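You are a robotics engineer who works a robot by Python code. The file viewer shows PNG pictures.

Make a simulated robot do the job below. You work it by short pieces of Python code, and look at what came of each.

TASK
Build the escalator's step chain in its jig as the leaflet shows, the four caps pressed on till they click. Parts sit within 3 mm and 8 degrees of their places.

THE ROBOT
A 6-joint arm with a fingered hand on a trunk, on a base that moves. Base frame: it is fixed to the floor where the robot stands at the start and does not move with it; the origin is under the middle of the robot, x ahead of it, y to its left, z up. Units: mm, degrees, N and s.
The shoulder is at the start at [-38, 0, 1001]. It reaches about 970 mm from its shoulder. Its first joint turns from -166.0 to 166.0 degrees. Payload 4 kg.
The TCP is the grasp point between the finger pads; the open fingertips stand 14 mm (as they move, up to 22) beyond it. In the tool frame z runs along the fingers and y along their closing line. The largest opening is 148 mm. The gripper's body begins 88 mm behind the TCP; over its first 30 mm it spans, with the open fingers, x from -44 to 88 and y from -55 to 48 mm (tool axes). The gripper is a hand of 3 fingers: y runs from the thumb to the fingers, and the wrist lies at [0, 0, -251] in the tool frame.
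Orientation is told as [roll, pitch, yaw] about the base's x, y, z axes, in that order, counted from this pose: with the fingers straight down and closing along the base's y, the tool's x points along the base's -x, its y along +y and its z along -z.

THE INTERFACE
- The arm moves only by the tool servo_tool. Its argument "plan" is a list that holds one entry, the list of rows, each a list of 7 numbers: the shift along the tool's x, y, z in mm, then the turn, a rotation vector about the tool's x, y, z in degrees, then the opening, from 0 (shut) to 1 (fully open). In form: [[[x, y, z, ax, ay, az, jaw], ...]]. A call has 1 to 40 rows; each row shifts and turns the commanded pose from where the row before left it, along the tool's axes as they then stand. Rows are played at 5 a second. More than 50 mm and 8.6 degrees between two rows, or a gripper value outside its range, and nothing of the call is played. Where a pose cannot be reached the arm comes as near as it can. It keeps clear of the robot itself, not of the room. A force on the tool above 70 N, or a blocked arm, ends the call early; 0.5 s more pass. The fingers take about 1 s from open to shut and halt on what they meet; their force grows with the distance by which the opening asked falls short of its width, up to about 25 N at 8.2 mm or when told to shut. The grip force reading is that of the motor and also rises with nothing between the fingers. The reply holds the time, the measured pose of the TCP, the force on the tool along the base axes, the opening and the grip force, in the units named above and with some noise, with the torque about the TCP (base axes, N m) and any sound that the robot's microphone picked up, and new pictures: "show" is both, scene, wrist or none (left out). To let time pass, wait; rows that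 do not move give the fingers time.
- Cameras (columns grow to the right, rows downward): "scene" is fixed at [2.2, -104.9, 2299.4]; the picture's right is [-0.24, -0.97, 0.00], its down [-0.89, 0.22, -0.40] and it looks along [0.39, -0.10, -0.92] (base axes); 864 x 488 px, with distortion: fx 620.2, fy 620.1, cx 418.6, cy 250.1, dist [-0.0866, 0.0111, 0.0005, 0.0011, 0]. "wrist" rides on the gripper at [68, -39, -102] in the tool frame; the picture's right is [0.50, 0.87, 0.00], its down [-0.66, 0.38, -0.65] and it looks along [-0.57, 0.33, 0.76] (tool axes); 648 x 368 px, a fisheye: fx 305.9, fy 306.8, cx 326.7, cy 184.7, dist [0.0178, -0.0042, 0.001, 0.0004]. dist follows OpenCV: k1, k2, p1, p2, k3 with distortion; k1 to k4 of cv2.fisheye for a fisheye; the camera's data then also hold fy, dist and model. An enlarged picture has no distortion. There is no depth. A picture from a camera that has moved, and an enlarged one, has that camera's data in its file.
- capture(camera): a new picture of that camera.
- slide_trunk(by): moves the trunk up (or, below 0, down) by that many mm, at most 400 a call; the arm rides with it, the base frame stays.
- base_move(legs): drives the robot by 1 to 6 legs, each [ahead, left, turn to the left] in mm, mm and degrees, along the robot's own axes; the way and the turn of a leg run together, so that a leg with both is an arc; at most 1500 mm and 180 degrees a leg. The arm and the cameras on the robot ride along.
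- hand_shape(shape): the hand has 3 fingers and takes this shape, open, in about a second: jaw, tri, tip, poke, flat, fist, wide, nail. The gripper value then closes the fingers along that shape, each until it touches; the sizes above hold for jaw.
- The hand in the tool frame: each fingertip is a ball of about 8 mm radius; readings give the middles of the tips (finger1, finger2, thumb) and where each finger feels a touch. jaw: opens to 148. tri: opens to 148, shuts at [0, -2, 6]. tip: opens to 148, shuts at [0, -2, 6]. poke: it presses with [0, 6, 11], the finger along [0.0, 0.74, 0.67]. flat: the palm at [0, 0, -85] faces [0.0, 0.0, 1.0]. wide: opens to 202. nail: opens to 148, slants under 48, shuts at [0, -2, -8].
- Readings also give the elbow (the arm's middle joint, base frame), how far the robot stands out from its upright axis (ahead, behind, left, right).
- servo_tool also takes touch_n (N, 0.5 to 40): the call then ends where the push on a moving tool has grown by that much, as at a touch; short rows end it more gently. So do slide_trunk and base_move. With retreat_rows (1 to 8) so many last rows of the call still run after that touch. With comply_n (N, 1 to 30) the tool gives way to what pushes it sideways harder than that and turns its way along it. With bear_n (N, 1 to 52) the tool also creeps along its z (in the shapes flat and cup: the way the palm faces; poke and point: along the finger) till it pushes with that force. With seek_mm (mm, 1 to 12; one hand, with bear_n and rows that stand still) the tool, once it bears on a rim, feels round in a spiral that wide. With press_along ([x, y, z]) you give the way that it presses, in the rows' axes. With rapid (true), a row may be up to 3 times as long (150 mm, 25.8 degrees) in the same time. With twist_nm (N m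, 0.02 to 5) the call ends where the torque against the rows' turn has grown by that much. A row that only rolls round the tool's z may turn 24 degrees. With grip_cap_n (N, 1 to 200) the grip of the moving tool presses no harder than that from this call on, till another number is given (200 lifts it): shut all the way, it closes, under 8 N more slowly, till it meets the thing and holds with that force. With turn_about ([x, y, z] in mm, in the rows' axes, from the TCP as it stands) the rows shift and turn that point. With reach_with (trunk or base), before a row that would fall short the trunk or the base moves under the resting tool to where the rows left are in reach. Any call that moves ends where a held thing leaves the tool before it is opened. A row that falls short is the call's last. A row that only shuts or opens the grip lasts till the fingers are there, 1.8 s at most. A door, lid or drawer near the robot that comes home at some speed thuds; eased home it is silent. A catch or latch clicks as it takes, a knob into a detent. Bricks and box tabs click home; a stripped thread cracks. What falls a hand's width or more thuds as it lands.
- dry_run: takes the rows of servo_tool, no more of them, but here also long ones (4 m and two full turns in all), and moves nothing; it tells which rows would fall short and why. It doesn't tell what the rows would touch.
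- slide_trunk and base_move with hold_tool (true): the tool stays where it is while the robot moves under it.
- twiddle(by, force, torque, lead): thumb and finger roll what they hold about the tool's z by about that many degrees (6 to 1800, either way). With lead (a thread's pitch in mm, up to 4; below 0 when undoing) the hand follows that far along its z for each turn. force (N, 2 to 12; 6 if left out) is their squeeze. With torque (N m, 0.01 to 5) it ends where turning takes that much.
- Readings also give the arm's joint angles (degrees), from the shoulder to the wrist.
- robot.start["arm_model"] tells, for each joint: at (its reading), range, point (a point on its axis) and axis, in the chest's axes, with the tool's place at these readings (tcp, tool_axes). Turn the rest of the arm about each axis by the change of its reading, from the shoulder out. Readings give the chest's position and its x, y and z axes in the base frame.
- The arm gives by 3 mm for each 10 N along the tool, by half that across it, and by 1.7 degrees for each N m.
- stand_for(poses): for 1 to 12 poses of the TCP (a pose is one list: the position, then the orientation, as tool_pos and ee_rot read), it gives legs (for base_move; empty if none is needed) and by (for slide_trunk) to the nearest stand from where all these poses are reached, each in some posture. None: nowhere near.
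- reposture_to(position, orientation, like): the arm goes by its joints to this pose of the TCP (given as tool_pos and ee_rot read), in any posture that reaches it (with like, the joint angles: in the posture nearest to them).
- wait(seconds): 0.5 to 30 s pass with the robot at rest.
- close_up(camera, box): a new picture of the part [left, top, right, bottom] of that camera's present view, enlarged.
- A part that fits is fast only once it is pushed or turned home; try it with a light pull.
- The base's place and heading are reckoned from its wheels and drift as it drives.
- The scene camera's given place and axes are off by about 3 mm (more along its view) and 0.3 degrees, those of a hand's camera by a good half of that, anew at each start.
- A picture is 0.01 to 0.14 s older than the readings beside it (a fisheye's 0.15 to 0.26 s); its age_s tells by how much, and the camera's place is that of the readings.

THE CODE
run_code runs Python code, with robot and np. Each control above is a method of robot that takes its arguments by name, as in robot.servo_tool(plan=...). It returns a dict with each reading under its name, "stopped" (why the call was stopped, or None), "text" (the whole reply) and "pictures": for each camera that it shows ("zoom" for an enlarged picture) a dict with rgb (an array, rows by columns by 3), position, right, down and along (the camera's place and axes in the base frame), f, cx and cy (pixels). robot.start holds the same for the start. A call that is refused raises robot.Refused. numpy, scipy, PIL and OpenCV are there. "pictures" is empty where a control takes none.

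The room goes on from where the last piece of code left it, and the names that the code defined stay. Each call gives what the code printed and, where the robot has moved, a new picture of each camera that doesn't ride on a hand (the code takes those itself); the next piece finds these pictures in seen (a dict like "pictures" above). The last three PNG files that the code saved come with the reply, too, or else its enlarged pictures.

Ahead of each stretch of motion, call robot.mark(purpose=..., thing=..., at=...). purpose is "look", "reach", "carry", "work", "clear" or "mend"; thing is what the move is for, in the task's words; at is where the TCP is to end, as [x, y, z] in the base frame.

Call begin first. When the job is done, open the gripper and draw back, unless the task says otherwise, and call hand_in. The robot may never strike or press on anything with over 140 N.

Request:
begin()

```text
The code runs in /workdir/runs/start0.
time: 0.0
tool_pos: [203.5, -392.7, 1125.7]
ee_rot: [0.1, -0.1, 0.0]
force: [0.2, -0.3, 0.3]
wrist_torque: [0.03, -0.02, 0.02]
finger_gap: 147.8
grasp_force: 0.1
shape: jaw
fingertips: [[71.4, 40.9, 5.8], [-70.2, 41.0, 6.3], [0.6, -81.8, 6.0]]
joint angles: [67.6, 6.6, 0.0, 81.7, 10.5, 87.4, -157.7]
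elbow: [66.3, -74.8, 1353.2]
trunk travel left (down, up): [-150.0, 167.0]
robot x, y, heading: [-1.2, 2.4, 0.2]
stands out: [286.0, 316.0, 358.0, 484.0]
chest position: [-67.1, -0.4, 1006.7]
chest axes: [[0.9806, 0.0, -0.196], [0.0, 1.0, 0.0], [0.196, 0.0, 0.9806]]
at 0 s; pictures: scene
```

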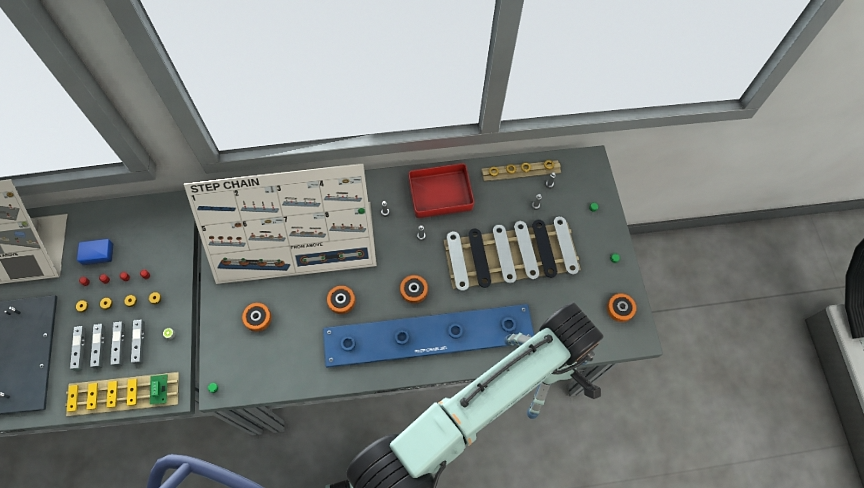

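```python
print(robot.start.keys())
print(robot.start['arm_model'])
from PIL import Image
def zoom(cam,box,name):
    r=robot.close_up(camera=cam,box=box)
    p=r['pictures']['zoom']
    Image.fromarray(p['rgb']).save(name)
    return p
z1=zoom('scene',[180,155,385,290],'z1.png')
print({k:v for k,v in z1.items() if k!='rgb'}, z1['rgb'].shape)
z2=zoom('scene',[180,160,290,230],'z2.png')
z3=zoom('scene',[275,160,385,230],'z3.png')
```

```text
dict_keys(['stopped', 'text', 'time', 'tool_pos', 'ee_rot', 'force', 'wrist_torque', 'finger_gap', 'grasp_force', 'shape', 'fingertips', 'joint angles', 'elbow', 'trunk travel left (down, up)', 'robot x, y, heading', 'stands out', 'chest position', 'chest axes', 'pictures', 'arm_model'])
{'at': [67.57, 6.58, 0.0, 81.65, 10.5, 87.42, -157.66], 'range': [[-164.0, 164.0], [-84.0, 118.0], [0.0, 0.0], [2.0, 147.0], [-164.0, 164.0], [-115.0, 115.0], [-172.0, 172.0]], 'point': [[30.0, 0.0, -167.5], [30.0, 0.0, 0.0], [34.9, -11.9, 111.6], [60.8, -74.6, 367.6], [102.5, -175.7, 409.0], [192.2, -392.8, 416.2], [206.0, -392.8, 347.6]], 'axis': [[0.0, 0.0, -1.0], [0.9243, 0.3816, 0.0], [0.0, 0.0, 0.0], [0.9243, 0.3816, 0.0], [0.3814, -0.9239, 0.0308], [0.9067, 0.3804, 0.1821], [0.1969, 0.0, -0.9804]], 'slides': [False, False, False, False, False, False, False], 'tcp': [241.5, -392.8, 170.4], 'tool_axes': [[-0.9804, -0.0003, -0.1969], [-0.0003, 1.0, -0.0001], [0.1969, 0.0, -0.9804]]}
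{'position': array([ 2.2000e+00, -1.0490e+02,  2.2994e+03]), 'right': array([-0.2371, -0.9715,  0.    ]), 'down': array([-0.89  ,  0.2172, -0.401 ]), 'along': array([ 0.3895, -0.0951, -0.9161]), 'f': 2199.9, 'cx': 921.9, 'cy': 343.0, 'age_s': 0.093} (486, 864, 3)
at 0 s; pictures: z1.png, z2.png, z3.png
```

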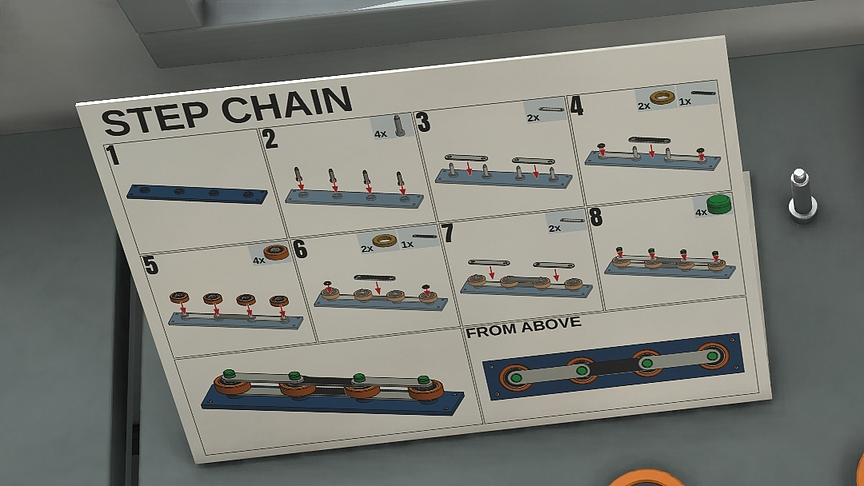

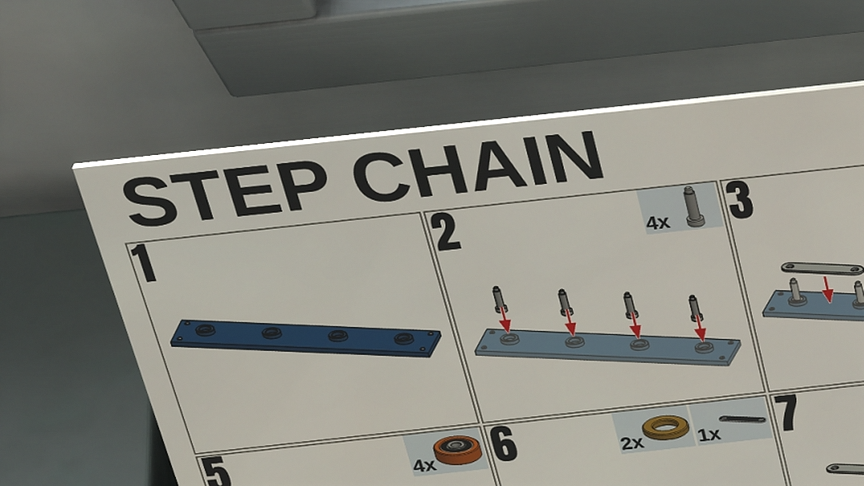

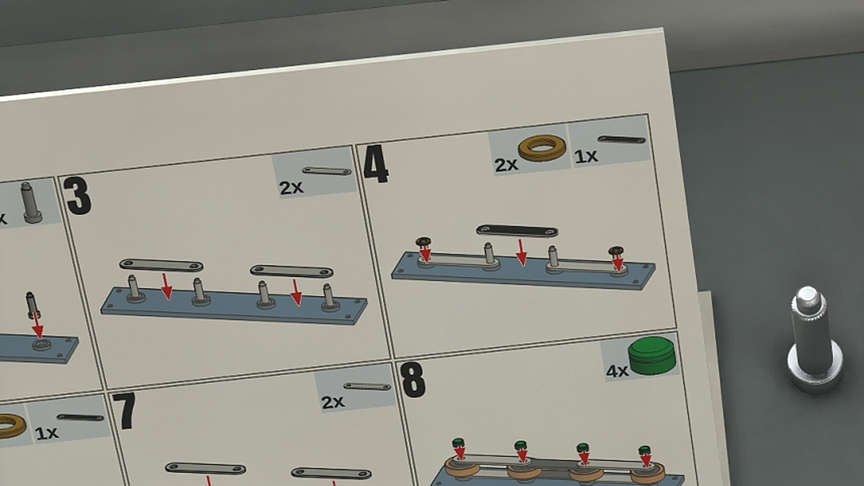

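```python
z1=zoom('scene',[195,212,295,262],'z1.png')
z2=zoom('scene',[280,200,380,255],'z2.png')
z3=zoom('scene',[205,235,380,290],'z3.png')
```

```text
at 0 s; pictures: z1.png, z2.png, z3.png
```

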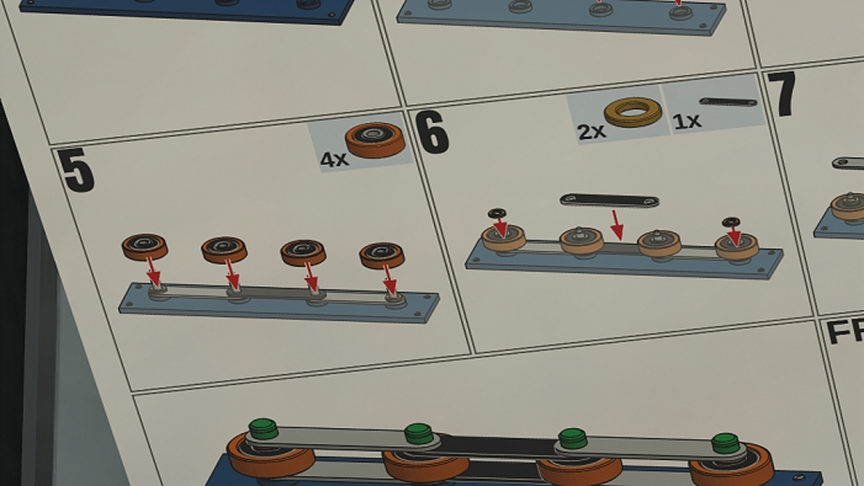

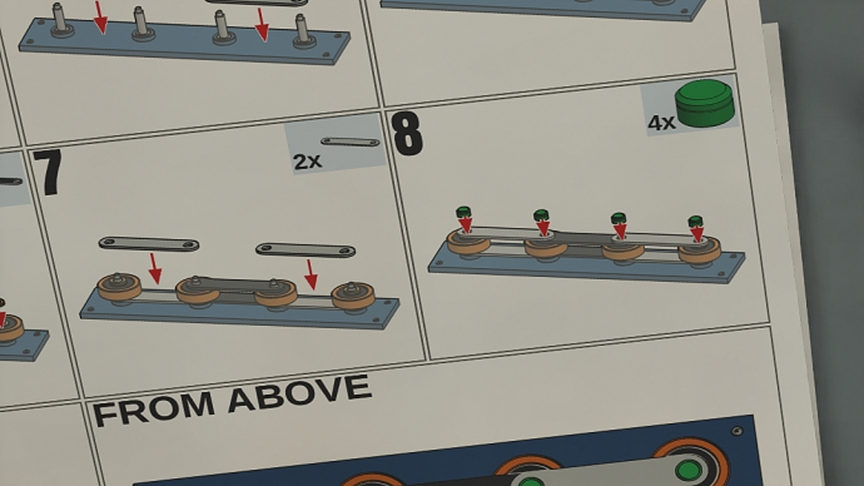

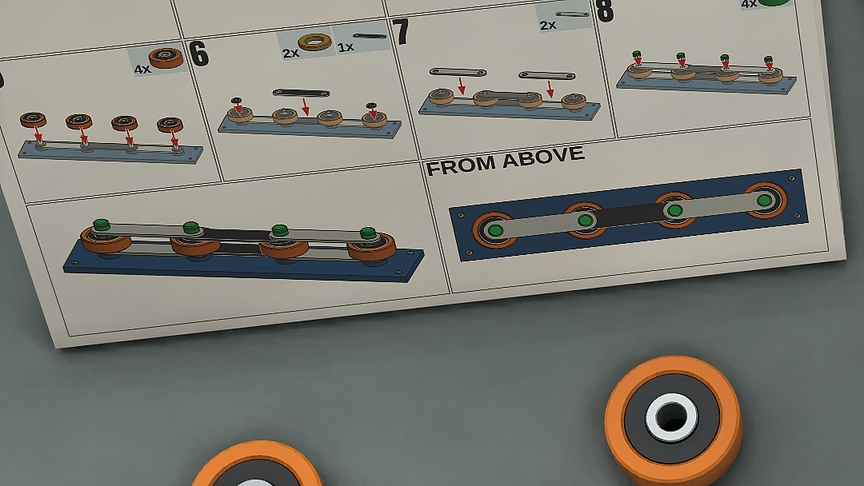

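```python
z1=zoom('scene',[435,205,595,300],'z1.png')
z2=zoom('scene',[470,145,620,225],'z2.png')
z3=zoom('scene',[310,265,545,380],'z3.png')
```

```text
at 0 s; pictures: z1.png, z2.png, z3.png
```

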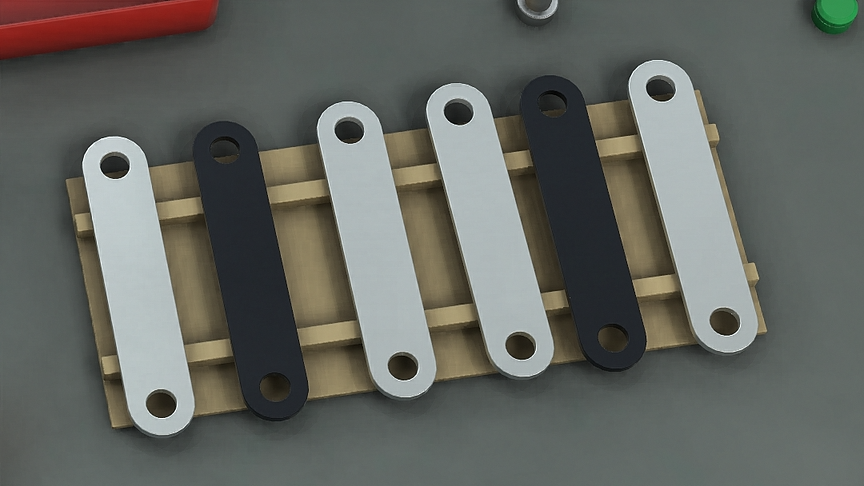

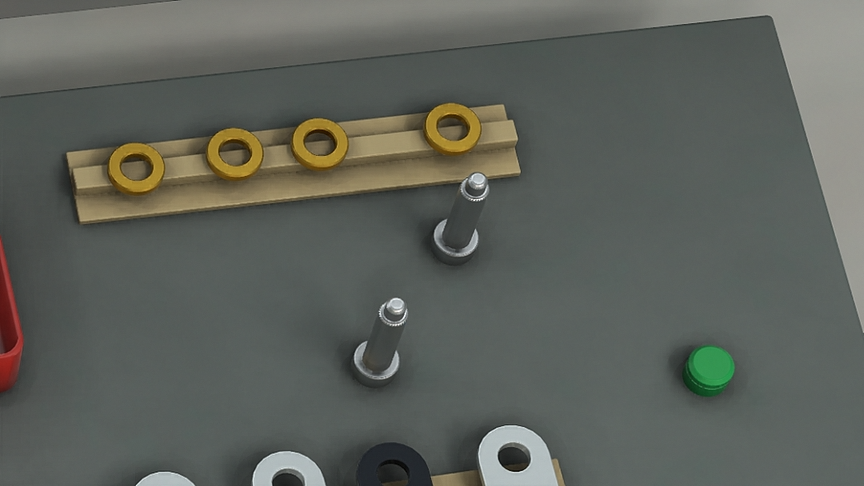

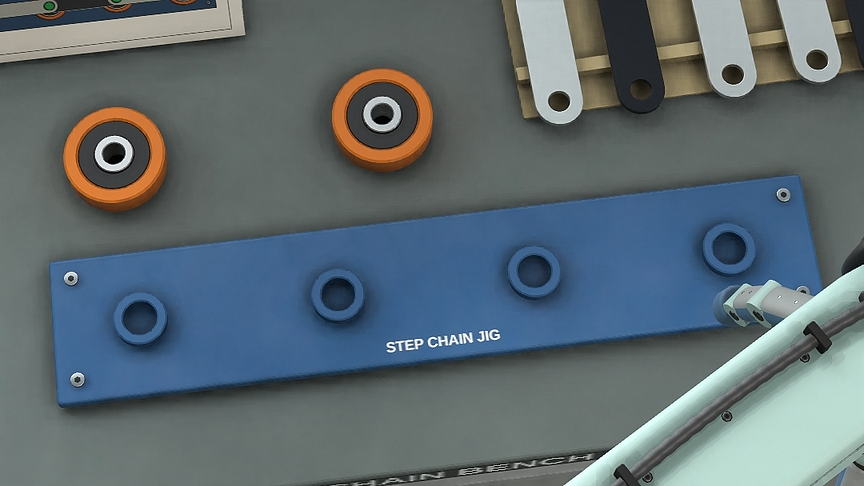

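```python
r=robot.capture(camera='wrist')
p=r['pictures']['wrist']; print({k:v for k,v in p.items() if k!='rgb'})
Image.fromarray(p['rgb']).save('z1.png')
z2=zoom('scene',[500,270,680,400],'z2.png')
z3=zoom('scene',[360,150,490,255],'z3.png')
print({k:v for k,v in robot.start['pictures']['scene'].items() if k!='rgb'})
```

```text
{'position': array([ 135.7, -431.8, 1228.1]), 'right': array([-5.001e-01,  8.660e-01, -5.000e-04]), 'down': array([0.6544, 0.3783, 0.6547]), 'along': array([ 0.5672,  0.327 , -0.7559]), 'f': 305.9, 'cx': 326.7, 'cy': 184.7, 'fy': 306.8, 'dist': array([ 0.0178, -0.0042,  0.001 ,  0.0004]), 'model': 'fisheye', 'age_s': 0.256}
{'position': array([ 2.2000e+00, -1.0490e+02,  2.2994e+03]), 'right': array([-0.2371, -0.9715,  0.    ]), 'down': array([-0.89  ,  0.2172, -0.401 ]), 'along': array([ 0.3895, -0.0951, -0.9161]), 'f': 620.2, 'cx': 418.6, 'cy': 250.1, 'fy': 620.1, 'dist': array([-0.0866,  0.0111,  0.0005,  0.0011,  0.    ]), 'model': 'radial', 'age_s': 0.093}
at 0 s; pictures: z1.png, z2.png, z3.png
```

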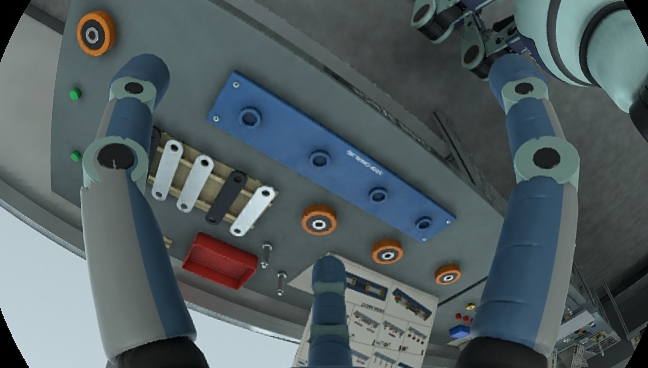

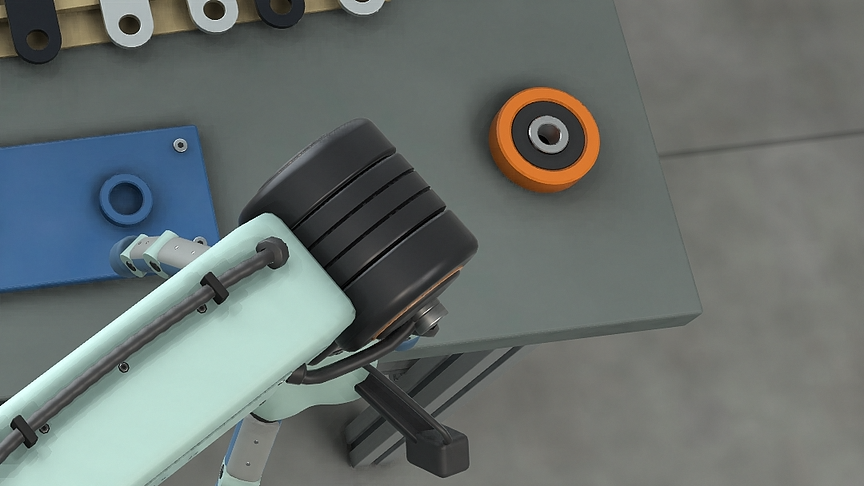

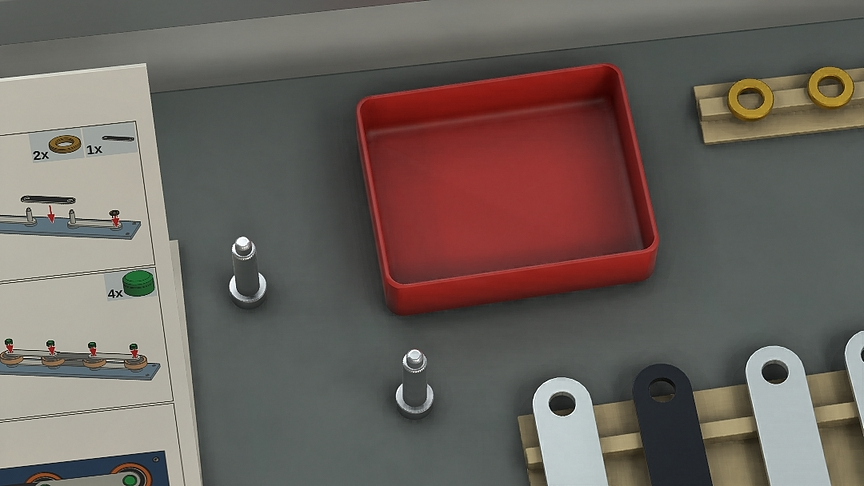

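```python
w1=zoom('wrist',[195,60,375,200],'z1.png')
w2=zoom('wrist',[290,160,470,300],'z2.png')
w3=zoom('wrist',[130,130,320,300],'z3.png')
for w in (w1,w2,w3): print({k:v for k,v in w.items() if k!='rgb'}, w['rgb'].shape)
```

```text
{'position': array([ 135.7, -431.8, 1228.1]), 'right': array([-5.001e-01,  8.660e-01, -5.000e-04]), 'down': array([0.6544, 0.3783, 0.6547]), 'along': array([ 0.5672,  0.327 , -0.7559]), 'f': 991.4, 'cx': 481.3, 'cy': 524.7, 'age_s': 0.256} (648, 648, 3)
{'position': array([ 135.7, -431.8, 1228.1]), 'right': array([-5.001e-01,  8.660e-01, -5.000e-04]), 'down': array([0.6544, 0.3783, 0.6547]), 'along': array([ 0.5672,  0.327 , -0.7559]), 'f': 986.6, 'cx': 124.6, 'cy': 156.8, 'age_s': 0.256} (648, 648, 3)
{'position': array([ 135.7, -431.8, 1228.1]), 'right': array([-5.001e-01,  8.660e-01, -5.000e-04]), 'down': array([0.6544, 0.3783, 0.6547]), 'along': array([ 0.5672,  0.327 , -0.7559]), 'f': 848.2, 'cx': 666.4, 'cy': 217.5, 'age_s': 0.256} (648, 648, 3)
at 0 s; pictures: z1.png, z2.png, z3.png
```

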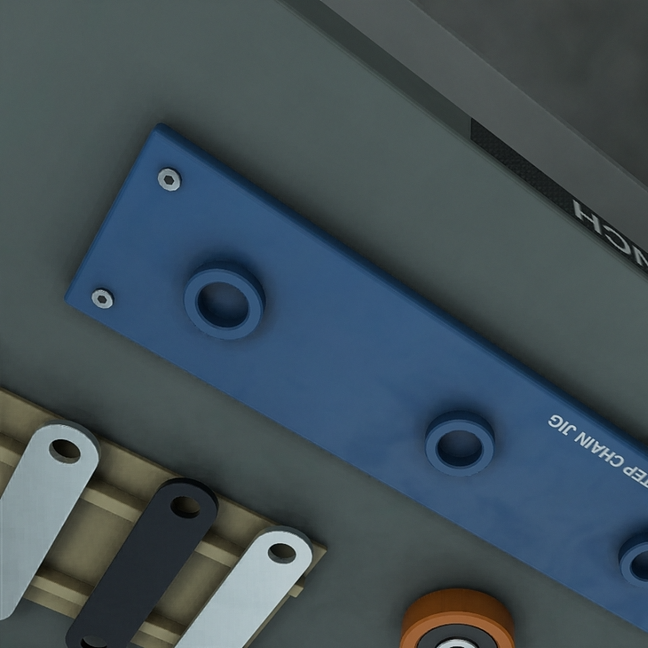

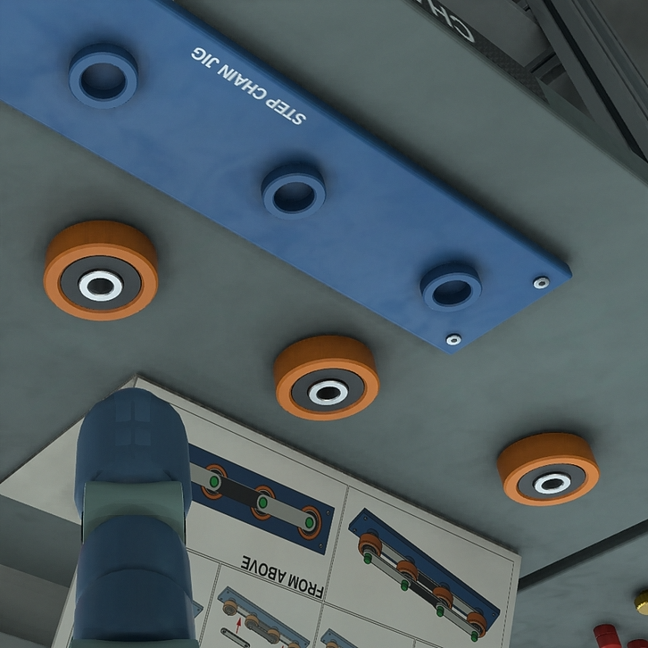

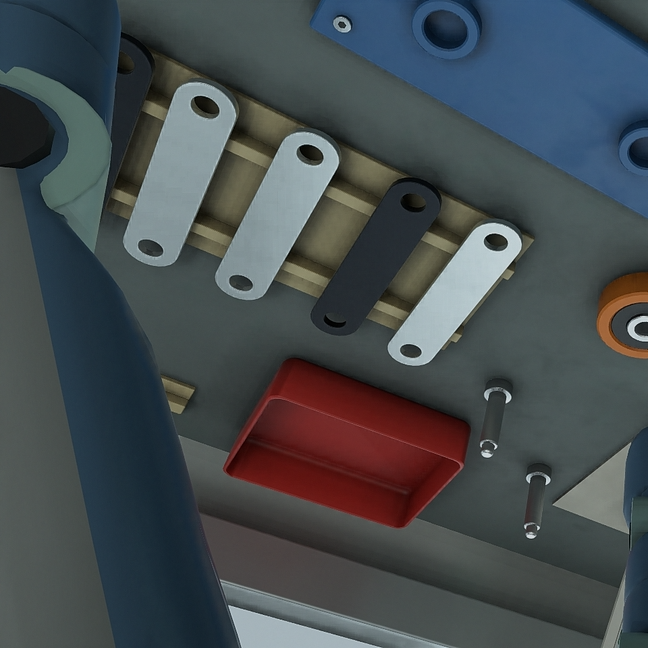

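```python
import cv2
from scipy.spatial.transform import Rotation as Rot
np.set_printoptions(precision=2,suppress=True,linewidth=160)
def ray(p,u,v):
    if 'dist' in p:
        K=np.array([[p['f'],0,p['cx']],[0,p.get('fy',p['f']),p['cy']],[0,0,1.]])
        pt=np.array([[[u,v]]],float)
        if p.get('model')=='fisheye': xy=cv2.fisheye.undistortPoints(pt,K,np.array(p['dist'],float))[0,0]
        else: xy=cv2.undistortPoints(pt,K,np.array(p['dist'],float))[0,0]
    else: xy=np.array([(u-p['cx'])/p['f'],(v-p['cy'])/p['f']])
    d=xy[0]*np.array(p['right'])+xy[1]*np.array(p['down'])+np.array(p['along'])
    return np.array(p['position'],float),d/np.linalg.norm(d)
def proj(p,X):
    X=np.atleast_2d(np.array(X,float))-p['position']
    c=np.stack([X@p['right'],X@p['down'],X@p['along']],1)
    if 'dist' in p:
        K=np.array([[p['f'],0,p['cx']],[0,p.get('fy',p['f']),p['cy']],[0,0,1.]])
        if p.get('model')=='fisheye': uv=cv2.fisheye.projectPoints(c[None],np.zeros(3),np.zeros(3),K,np.array(p['dist'],float))[0].reshape(-1,2)
        else: uv=cv2.projectPoints(c,np.zeros(3),np.zeros(3),K,np.array(p['dist'],float))[0].reshape(-1,2)
    else: uv=np.stack([p['f']*c[:,0]/c[:,2]+p['cx'],p['f']*c[:,1]/c[:,2]+p['cy']],1)
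    return uv[0] if len(uv)==1 else uv
def onz(p,u,v,z):
    o,d=ray(p,u,v); return o+d*(z-o[2])/d[2]
def tri(*obs):
    A=np.zeros((3,3));b=np.zeros(3);rs=[ray(*o) for o in obs]
    for o,d in rs:
        M=np.eye(3)-np.outer(d,d);A+=M;b+=M@o
    X=np.linalg.solve(A,b)
    return X,[round(float(np.linalg.norm(np.cross(X-o,d))),1) for o,d in rs]
def zq(cam,box):
    return robot.close_up(camera=cam,box=[int(round(b)) for b in box])['pictures']['zoom']
sj=zq('scene',[310,265,545,380]); sl=zq('scene',[435,205,595,300]); st=zq('scene',[360,150,490,255]); sp=zq('scene',[470,145,620,225])
for n,a,b in [('s4',(sj,728.5,248),(w1,223,303)),('s3',(sj,533.5,271.5),(w1,460,447)),('s3',(sj,533.5,271.5),(w2,103,80)),('s2',(sj,337,294.5),(w2,293,195)),('s1',(sj,140,318),(w2,451,290)),
 ('screwFR',(sj,783.5,194.5),(w1,102,298.5)),('screwFL',(sj,71,278),(w2,453.5,340)),('screwNL',(sj,77,379.5),(w2,541,283.5)),
 ('rol3',(sj,382,114),(w2,101,285)),('rol2',(sj,114,153),(w2,328,392)),
 ('L1n',(sl,161,403.5),(w3,495.5,241)),('L1f',(sl,115,165),(w3,411,351)),('L3n',(sl,403,366),(w3,310,154)),('L3f',(sl,349,130),(w3,240.5,282.5)),('L4n',(sl,520.5,345.5),(w3,204.5,106.5)),('L4f',(sl,458.5,111.5),(w3,150.5,248.5)),
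 ('pinA',(st,243,243),(w3,531,534)),('pinB',(st,415,355),(w3,487,453))]:
    print(n,*tri(a,b))
```

```text
s4 [ 381.19 -425.16  827.47] [1.0, 1.0]
s3 [ 396.79 -293.84  828.25] [0.2, 0.2]
s3 [ 396.82 -293.89  828.58] [0.1, 0.1]
s2 [ 413.75 -162.68  826.67] [0.6, 0.6]
s1 [429.66 -31.66 826.27] [1.0, 1.0]
screwFR [ 410.27 -473.77  821.28] [1.3, 1.3]
screwFL [469.36   8.35 821.14] [1.1, 1.1]
screwNL [400.59  16.96 821.3 ] [1.5, 1.5]
rol3 [ 529.36 -221.27  830.64] [0.1, 0.1]
rol2 [545.97 -36.82 830.52] [0.6, 0.6]
L1n [ 511.52 -342.98  824.47] [0.5, 0.5]
L1f [ 643.54 -354.5   824.61] [0.6, 0.6]
L3n [ 502.21 -465.61  823.85] [1.1, 1.1]
L3f [ 634.98 -477.73  822.81] [0.6, 0.6]
L4n [ 499.32 -526.49  822.79] [1.2, 1.2]
L4f [ 631.56 -535.66  823.18] [0.9, 0.9]
pinA [ 765.26 -198.54  866.64] [0.2, 0.2]
pinB [ 673.22 -275.65  867.32] [0.4, 0.4]
at 0 s; pictures: 018_zoom.png, 019_zoom.png, 020_zoom.png
```

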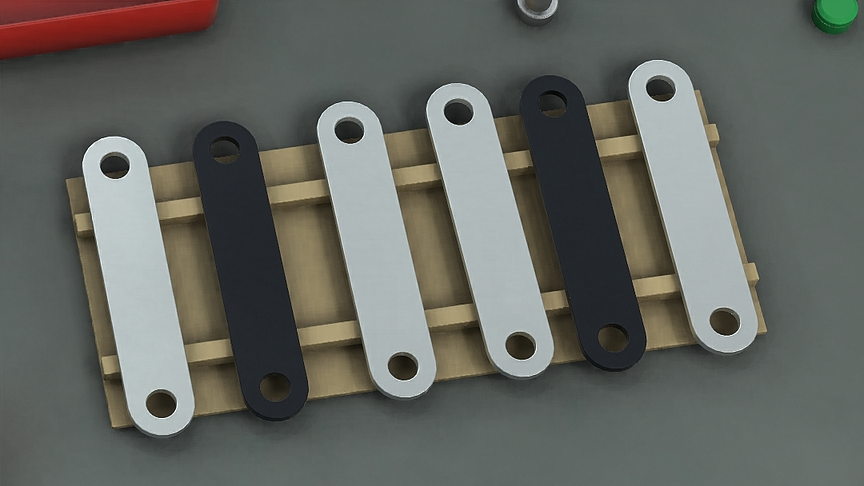

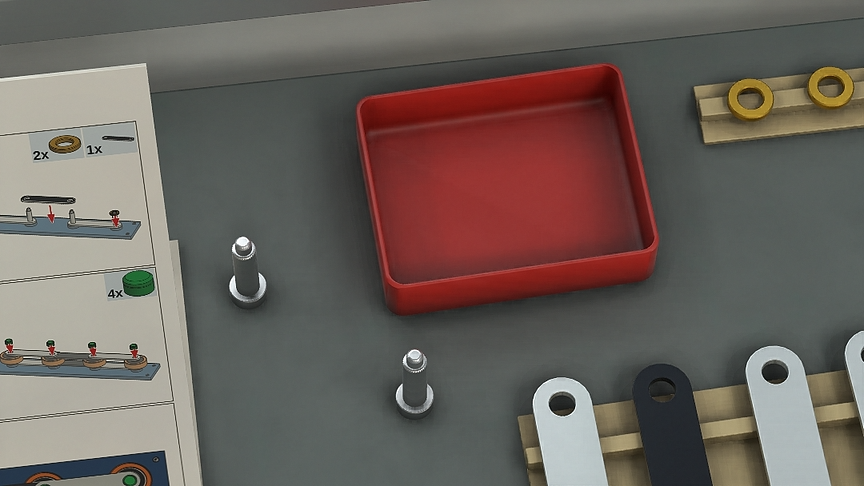

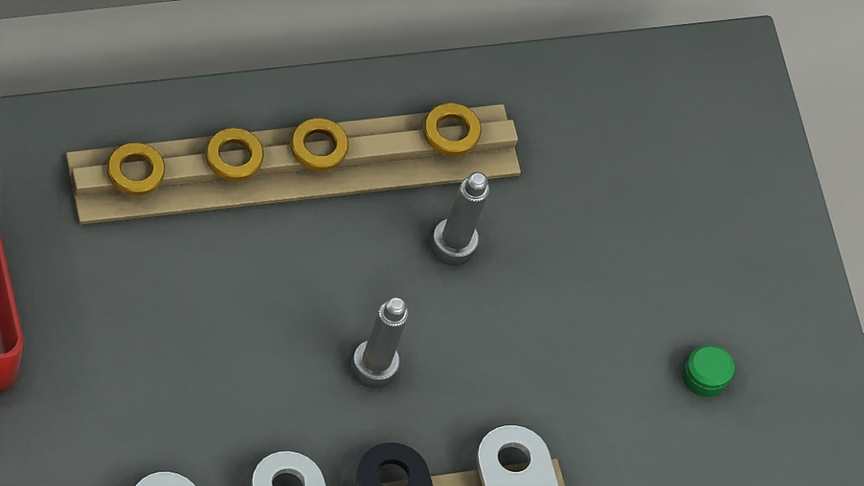

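```python
def crop(p,u,v,h,s=5):
    im=p['rgb']; 
    M=np.array([[s,0,-(u-h)*s+ (s-1)/2],[0,s,-(v-h)*s+(s-1)/2]],float)
    return cv2.warpAffine(im,M,(2*h*s,2*h*s),flags=cv2.INTER_CUBIC)
def sz(u,v,w=144):
    return zq('scene',[u-w/2,v-w*0.28,u+w/2,v+w*0.28])
a=sz(421,232,72); b=sz(456,330,72); c=sz(414,288,72); d=sz(520,170,72); e=sz(594,207,72); f=sz(455,240,72)
print(a['f'],a['rgb'].shape)
ims=[x['rgb'][:,189:675] for x in (a,b,c,d,e,f)]
Image.fromarray(np.vstack([np.hstack(ims[:3]),np.hstack(ims[3:])])).save('z1.png')
for x in (a,b,c,d,e,f): print(x['f'],x['cx'],x['cy'])
```

```text
7439.9 (486, 864, 3)
7439.9 403.5 460.1
7421.8 -16.9 -715.3
7430.9 487.0 -211.5
7368.2 -777.7 1199.3
7280.5 -1642.7 753.8
7439.9 -5.4 364.5
at 0 s; pictures: z1.png
```

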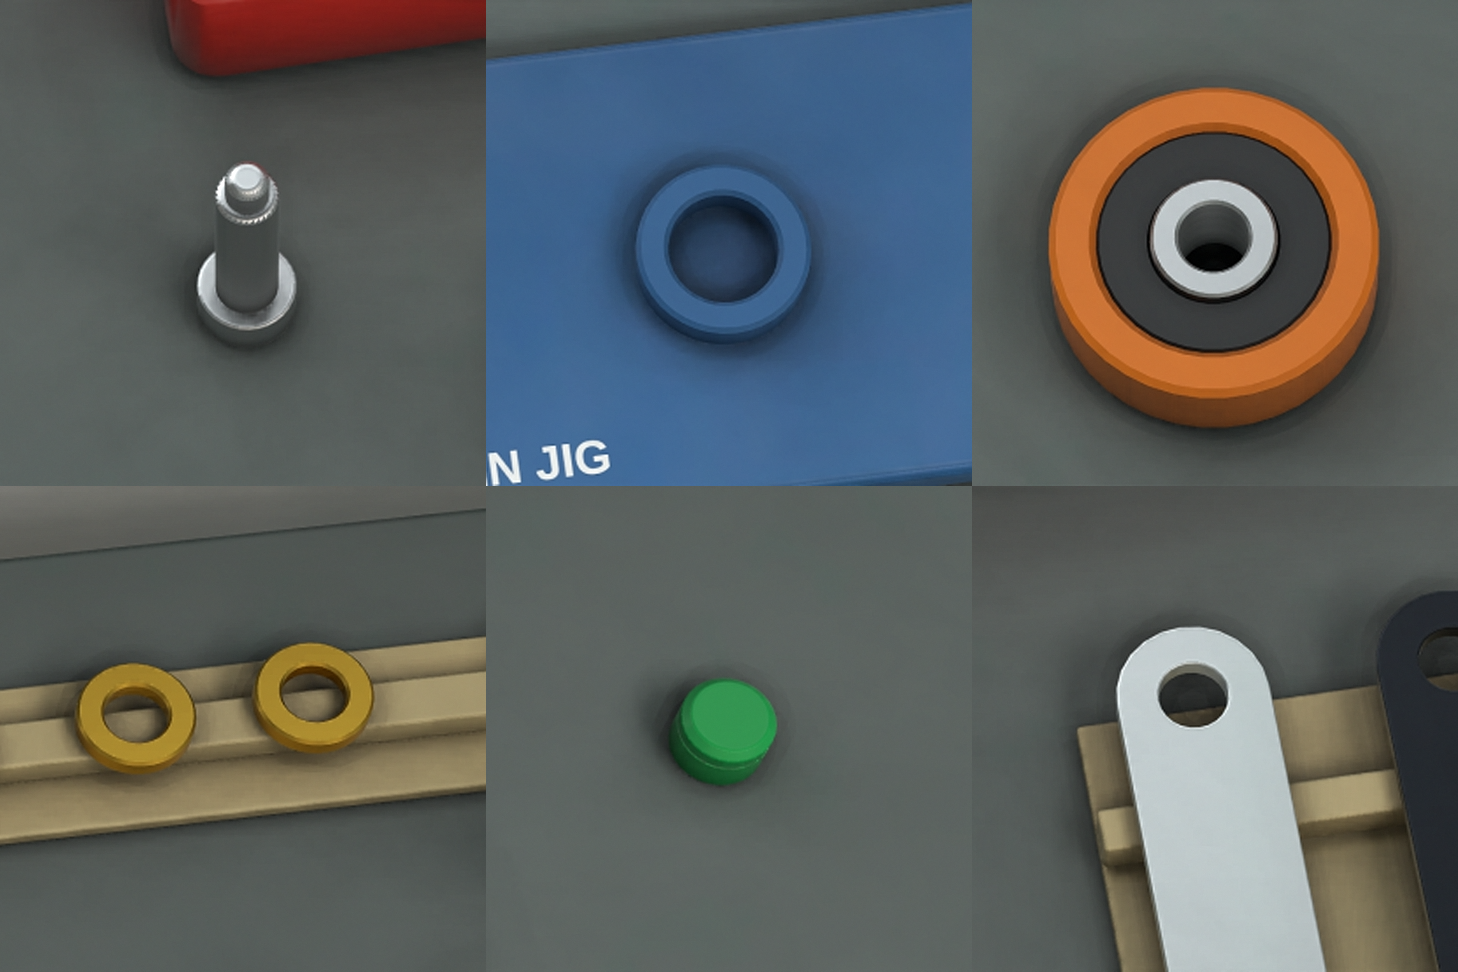

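```python
S0=robot.start['pictures']['scene']
print('table corners',[onz(S0,u,v,805) for u,v in [(200,410),(662,355),(604,146)]])
pinC=onz(sp,396,305,867); pinD=onz(sp,478,180,867); print(pinC,pinD, onz(sp,376,361,813), onz(sp,456,239,813))
print('pinA,B',onz(st,243,243,867),onz(st,247,287,813),onz(st,415,355,867),onz(st,414,398,813))
print('washers',[onz(sp,u,v,824) for u,v in [(136,166),(235,152),(320,142),(453,127)]])
print('caps',[onz(S0,u,v,820) for u,v in [(594,206),(616,257),(212,387)]])
print('rollers',[onz(S0,u,v,830) for u,v in [(256,316),(341,298),(414,288),(622,306)]])
print('links',[(onz(sl,*a,824),onz(sl,*b,824)) for a,b in [((161,403.5),(115,165)),((274.5,387),(225,150)),((403,366),(349,130)),((520.5,345.5),(458.5,111.5)),((613,338),(552.5,103.5)),((724.5,321.5),(660.5,88))]])
print('leaflet',[onz(S0,u,v,808) for u,v in [(217,283),(377,265),(372,204)]])
P=[[765,-198,850],[790,-610,850],[820,-620,825],[640,-720,815],[380,-720,820],[530,170,820],[380,270,815],[430,-30,900]]
print(robot.stand_for(poses=[p+[0,0,0] for p in P]))
```

```text
table corners [array([355.08, 349.44, 805.  ]), array([ 218.19, -779.53,  805.  ]), array([ 828.41, -853.9 ,  805.  ])]
[ 688.44 -599.58  867.  ] [ 742.8  -657.83  867.  ] [ 687.74 -599.51  813.  ] [ 741.95 -657.74  813.  ]
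pinA,B [ 764.93 -198.34  867.  ] [ 764.83 -197.88  813.  ] [ 673.6  -276.03  867.  ] [ 672.5 -275.4  813. ]
washers [array([ 811.74, -516.05,  824.  ]), array([ 807.89, -564.95,  824.  ]), array([ 803.49, -606.73,  824.  ]), array([ 796.23, -672.21,  824.  ])]
caps [array([ 645.36, -750.45,  820.  ]), array([ 489.95, -754.62,  820.  ]), array([399.87, 309.98, 820.  ])]
rollers [array([549.03, 178.32, 830.  ]), array([545.74, -37.35, 830.  ]), array([ 528.42, -221.45,  830.  ]), array([ 357.18, -717.  ,  830.  ])]
links [(array([ 512.01, -343.49,  824.  ]), array([ 644.1 , -355.13,  824.  ])), (array([ 507.04, -400.95,  824.  ]), array([ 638.87, -412.55,  824.  ])), (array([ 502.58, -466.68,  824.  ]), array([ 634.66, -478.08,  824.  ])), (array([ 499.14, -527.34,  824.  ]), array([ 631.38, -536.4 ,  824.  ])), (array([ 491.97, -573.82,  824.  ]), array([ 624.2 , -585.29,  824.  ])), (array([ 487.15, -631.34,  824.  ]), array([ 619.41, -642.78,  824.  ]))]
leaflet [array([669.88, 269.99, 808.  ]), array([ 620.87, -144.65,  808.  ]), array([ 799.17, -169.14,  808.  ])]
{'stopped': None, 'text': 'legs: None\nby: None', 'legs': None, 'by': None, 'pictures': {}}
at 0 s; pictures: scene
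```

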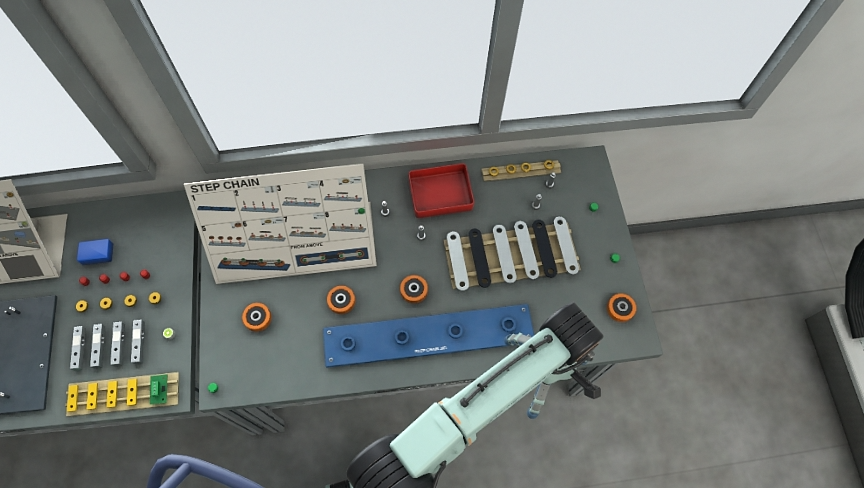

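```python
def sf(P):
    r=robot.stand_for(poses=[list(map(float,p))+([0,0,0] if len(p)==3 else []) for p in P]); return r['legs'],r['by']
pts=dict(pinA=[765,-198,850],pinB=[673,-276,850],pinC=[688,-600,850],pinD=[742,-658,850],w1=[812,-516,825],w4=[796,-672,825],capA=[645,-750,815],capB=[490,-755,815],capC=[400,310,815],rol1=[549,178,820],rol4=[357,-717,820],s1=[430,-32,860],s4=[381,-425,860],L6=[553,-637,825])
for k,v in pts.items(): print(k,sf([v]))
print(sf([pts[k] for k in ['pinA','pinB','pinC','pinD','w1','w4','capA','capB','rol4','s1','s4']]))
print(sf([pts[k] for k in ['pinA','pinB','pinC','pinD','w1','w4','capA','capB','rol4','s1','s4','rol1']]))
```

```text
pinA ([[225.0, -75.0, 0.0]], 100.0)
pinB ([[225.0, 0.0, 0.0]], 0.0)
pinC ([[150.0, -450.0, 0.0]], 100.0)
pinD ([[150.0, -450.0, 0.0]], 100.0)
w1 ([[525.0, -975.0, 0.0], [0.0, 0.0, 60.0]], 100.0)
w4 ([[450.0, -1050.0, 0.0]], 100.0)
capA ([[150.0, -450.0, 0.0]], 100.0)
capB ([[150.0, -375.0, 0.0]], 0.0)
capC ([], 0.0)
rol1 ([[75.0, 0.0, 0.0]], 0.0)
rol4 ([[150.0, -225.0, 0.0]], 0.0)
s1 ([], 0.0)
s4 ([[0.0, -75.0, 0.0]], 0.0)
L6 ([[150.0, -300.0, 0.0]], 0.0)
(None, None)
(None, None)
at 0 s; pictures: scene
```

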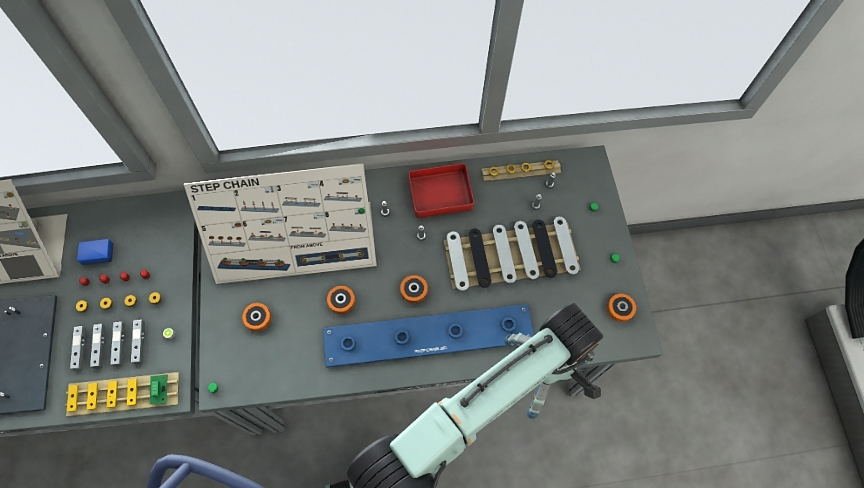

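```python
R0=np.diag([-1.,1,-1])
def Rm(rpy): return Rot.from_euler('xyz',rpy,degrees=True).as_matrix()@R0
def rpy_of(R): return Rot.from_matrix(R@R0.T).as_euler('xyz',degrees=True)
last=robot.start
def cur(): return np.array(last['tool_pos'],float),Rm(last['ee_rot'])
def row_between(p0,Ra,p1,Rb,jaw):
    return [float(x) for x in np.r_[Ra.T@(p1-p0),Rot.from_matrix(Ra.T@Rb).as_rotvec(degrees=True),jaw]]
def dry(p,rpy):
    p0,Ra=cur()
    return robot.dry_run(plan=[[row_between(p0,Ra,np.array(p,float),Rm(rpy),1)]])['text']
for d in [600,650,680,700,720,740]:
    print(d,dry([-38+d*np.cos(.5),-d*np.sin(.5),825],[0,0,0]))
for y in [-90,-45,45,90,135,170]:
    print(y,dry([430,-200,860],[0,0,y]))
z1=zoom('wrist',[380,0,648,170],'z1.png')
z2=zoom('scene',[130,330,680,488],'z2.png')
```

```text
600 every row is in reach
fingertips at the last pose, as now bent (base frame): [[417.0, -247.0, 819.0], [559.0, -247.0, 819.0], [488.0, -370.0, 819.0]]
650 every row is in reach
fingertips at the last pose, as now bent (base frame): [[461.0, -271.0, 819.0], [603.0, -271.0, 819.0], [532.0, -394.0, 819.0]]
680 every row is in reach
fingertips at the last pose, as now bent (base frame): [[487.0, -286.0, 819.0], [629.0, -286.0, 819.0], [558.0, -409.0, 819.0]]
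700 every row is in reach
fingertips at the last pose, as now bent (base frame): [[505.0, -295.0, 819.0], [647.0, -295.0, 819.0], [576.0, -418.0, 819.0]]
720 every row is in reach
fingertips at the last pose, as now bent (base frame): [[522.0, -305.0, 819.0], [664.0, -305.0, 819.0], [593.0, -428.0, 819.0]]
740 would fall short: row 1 (row 1: the arm is stretched; short by 32.0 mm and 0.0 degrees; the last pose is in reach with the trunk moved by 150.0 mm; with reach_with the robot looks for a place from which the rows are in reach)
fingertips at the last pose, as now bent (base frame): [[540.0, -314.0, 819.0], [682.0, -314.0, 819.0], [611.0, -437.0, 819.0]]
-90 every row is in reach
fingertips at the last pose, as now bent (base frame): [[470.0, -130.0, 854.0], [470.0, -272.0, 854.0], [347.0, -201.0, 854.0]]
-45 every row is in reach
fingertips at the last pose, as now bent (base frame): [[408.0, -121.0, 854.0], [508.0, -222.0, 854.0], [371.0, -259.0, 854.0]]
45 every row is in reach
fingertips at the last pose, as now bent (base frame): [[350.0, -222.0, 854.0], [450.0, -121.0, 854.0], [487.0, -259.0, 854.0]]
90 would fall short: row 1 (row 1: joint 6 at its end (1 is at the shoulder); short by 275.0 mm and 62.0 degrees; another posture of the arm reaches the last pose; with reach_with the robot looks for a place from which the rows are in reach)
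fingertips at the last pose, as now bent (base frame): [[388.0, -272.0, 854.0], [388.0, -130.0, 854.0], [511.0, -201.0, 854.0]]
135 would fall short: row 1 (row 1: joint 6 at its end (1 is at the shoulder); short by 331.0 mm and 113.0 degrees; another posture of the arm reaches the last pose; with reach_with the robot looks for a place from which the rows are in reach)
fingertips at the last pose, as now bent (base frame): [[451.0, -280.0, 854.0], [350.0, -179.0, 854.0], [487.0, -143.0, 854.0]]
170 would fall short: row 1 (row 1: joint 6 at its end (1 is at the shoulder); short by 352.0 mm and 151.0 degrees; another posture of the arm reaches the last pose; with reach_with the robot looks for a place from which the rows are in reach)
fingertips at the last pose, as now bent (base frame): [[492.0, -253.0, 854.0], [352.0, -229.0, 854.0], [444.0, -120.0, 854.0]]
at 0 s; pictures: scene, z1.png, z2.png
```

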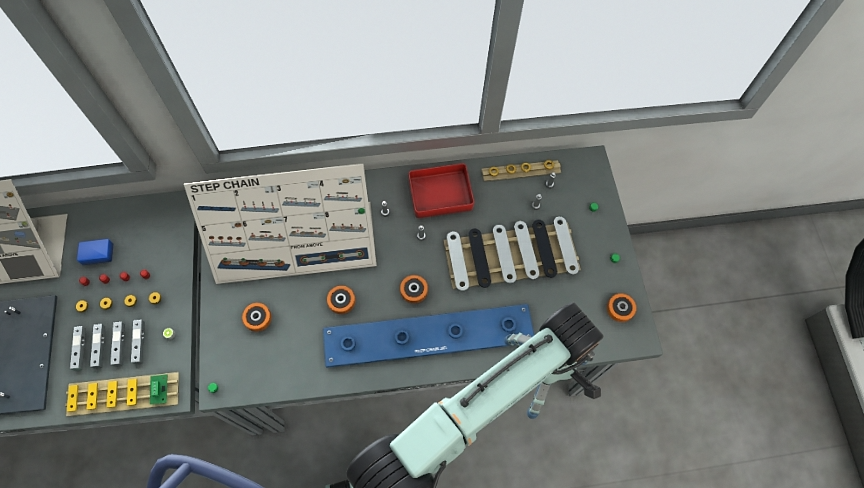

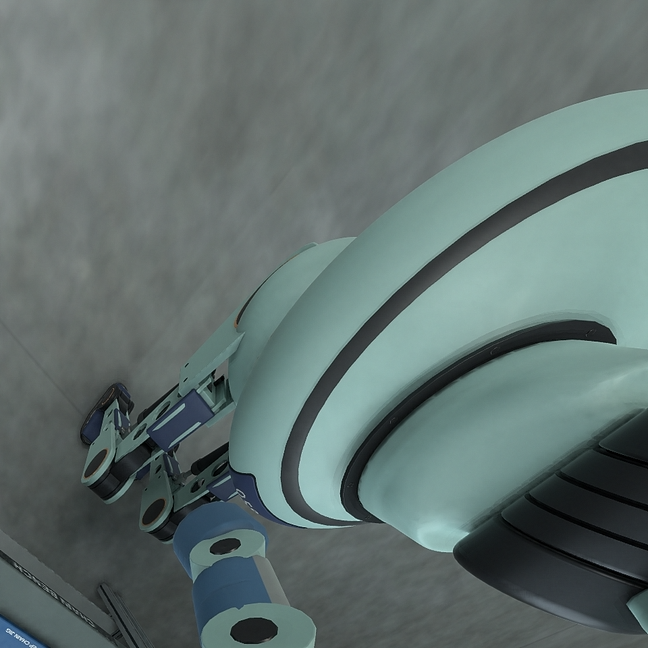

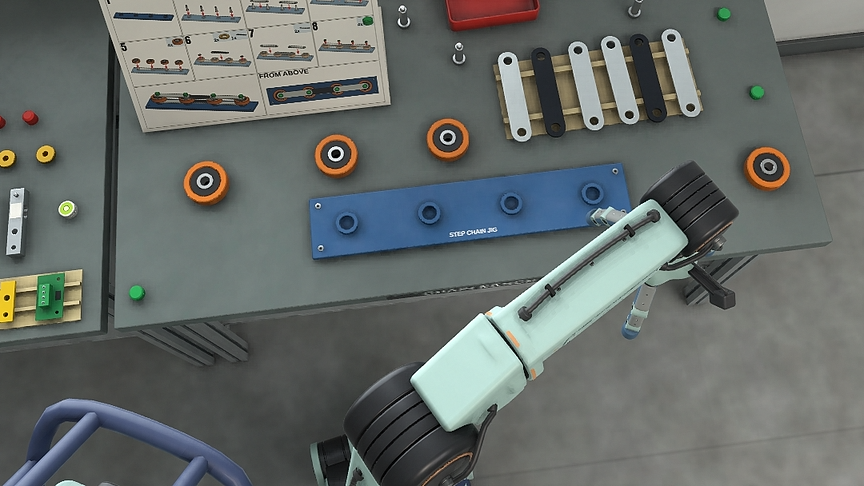

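```python
z1=zoom('scene',[100,380,480,488],'z1.png')
z2=zoom('wrist',[480,0,648,368],'z2.png')
z3=zoom('wrist',[0,0,200,240],'z3.png')
for z in [600,800,1000,1200,1400]: print(z,onz(S0,160,462,z),onz(S0,260,486,z))
```

```text
600 [289.98 534.1  600.  ] [171.05 279.61 600.  ]
800 [256.12 458.89 800.  ] [151.17 234.35 800.  ]
1000 [ 222.25  383.69 1000.  ] [ 131.3  189.1 1000. ]
1200 [ 188.38  308.49 1200.  ] [ 111.43  143.85 1200.  ]
1400 [ 154.51  233.29 1400.  ] [  91.56   98.6  1400.  ]
at 0 s; pictures: z1.png, z2.png, z3.png
```

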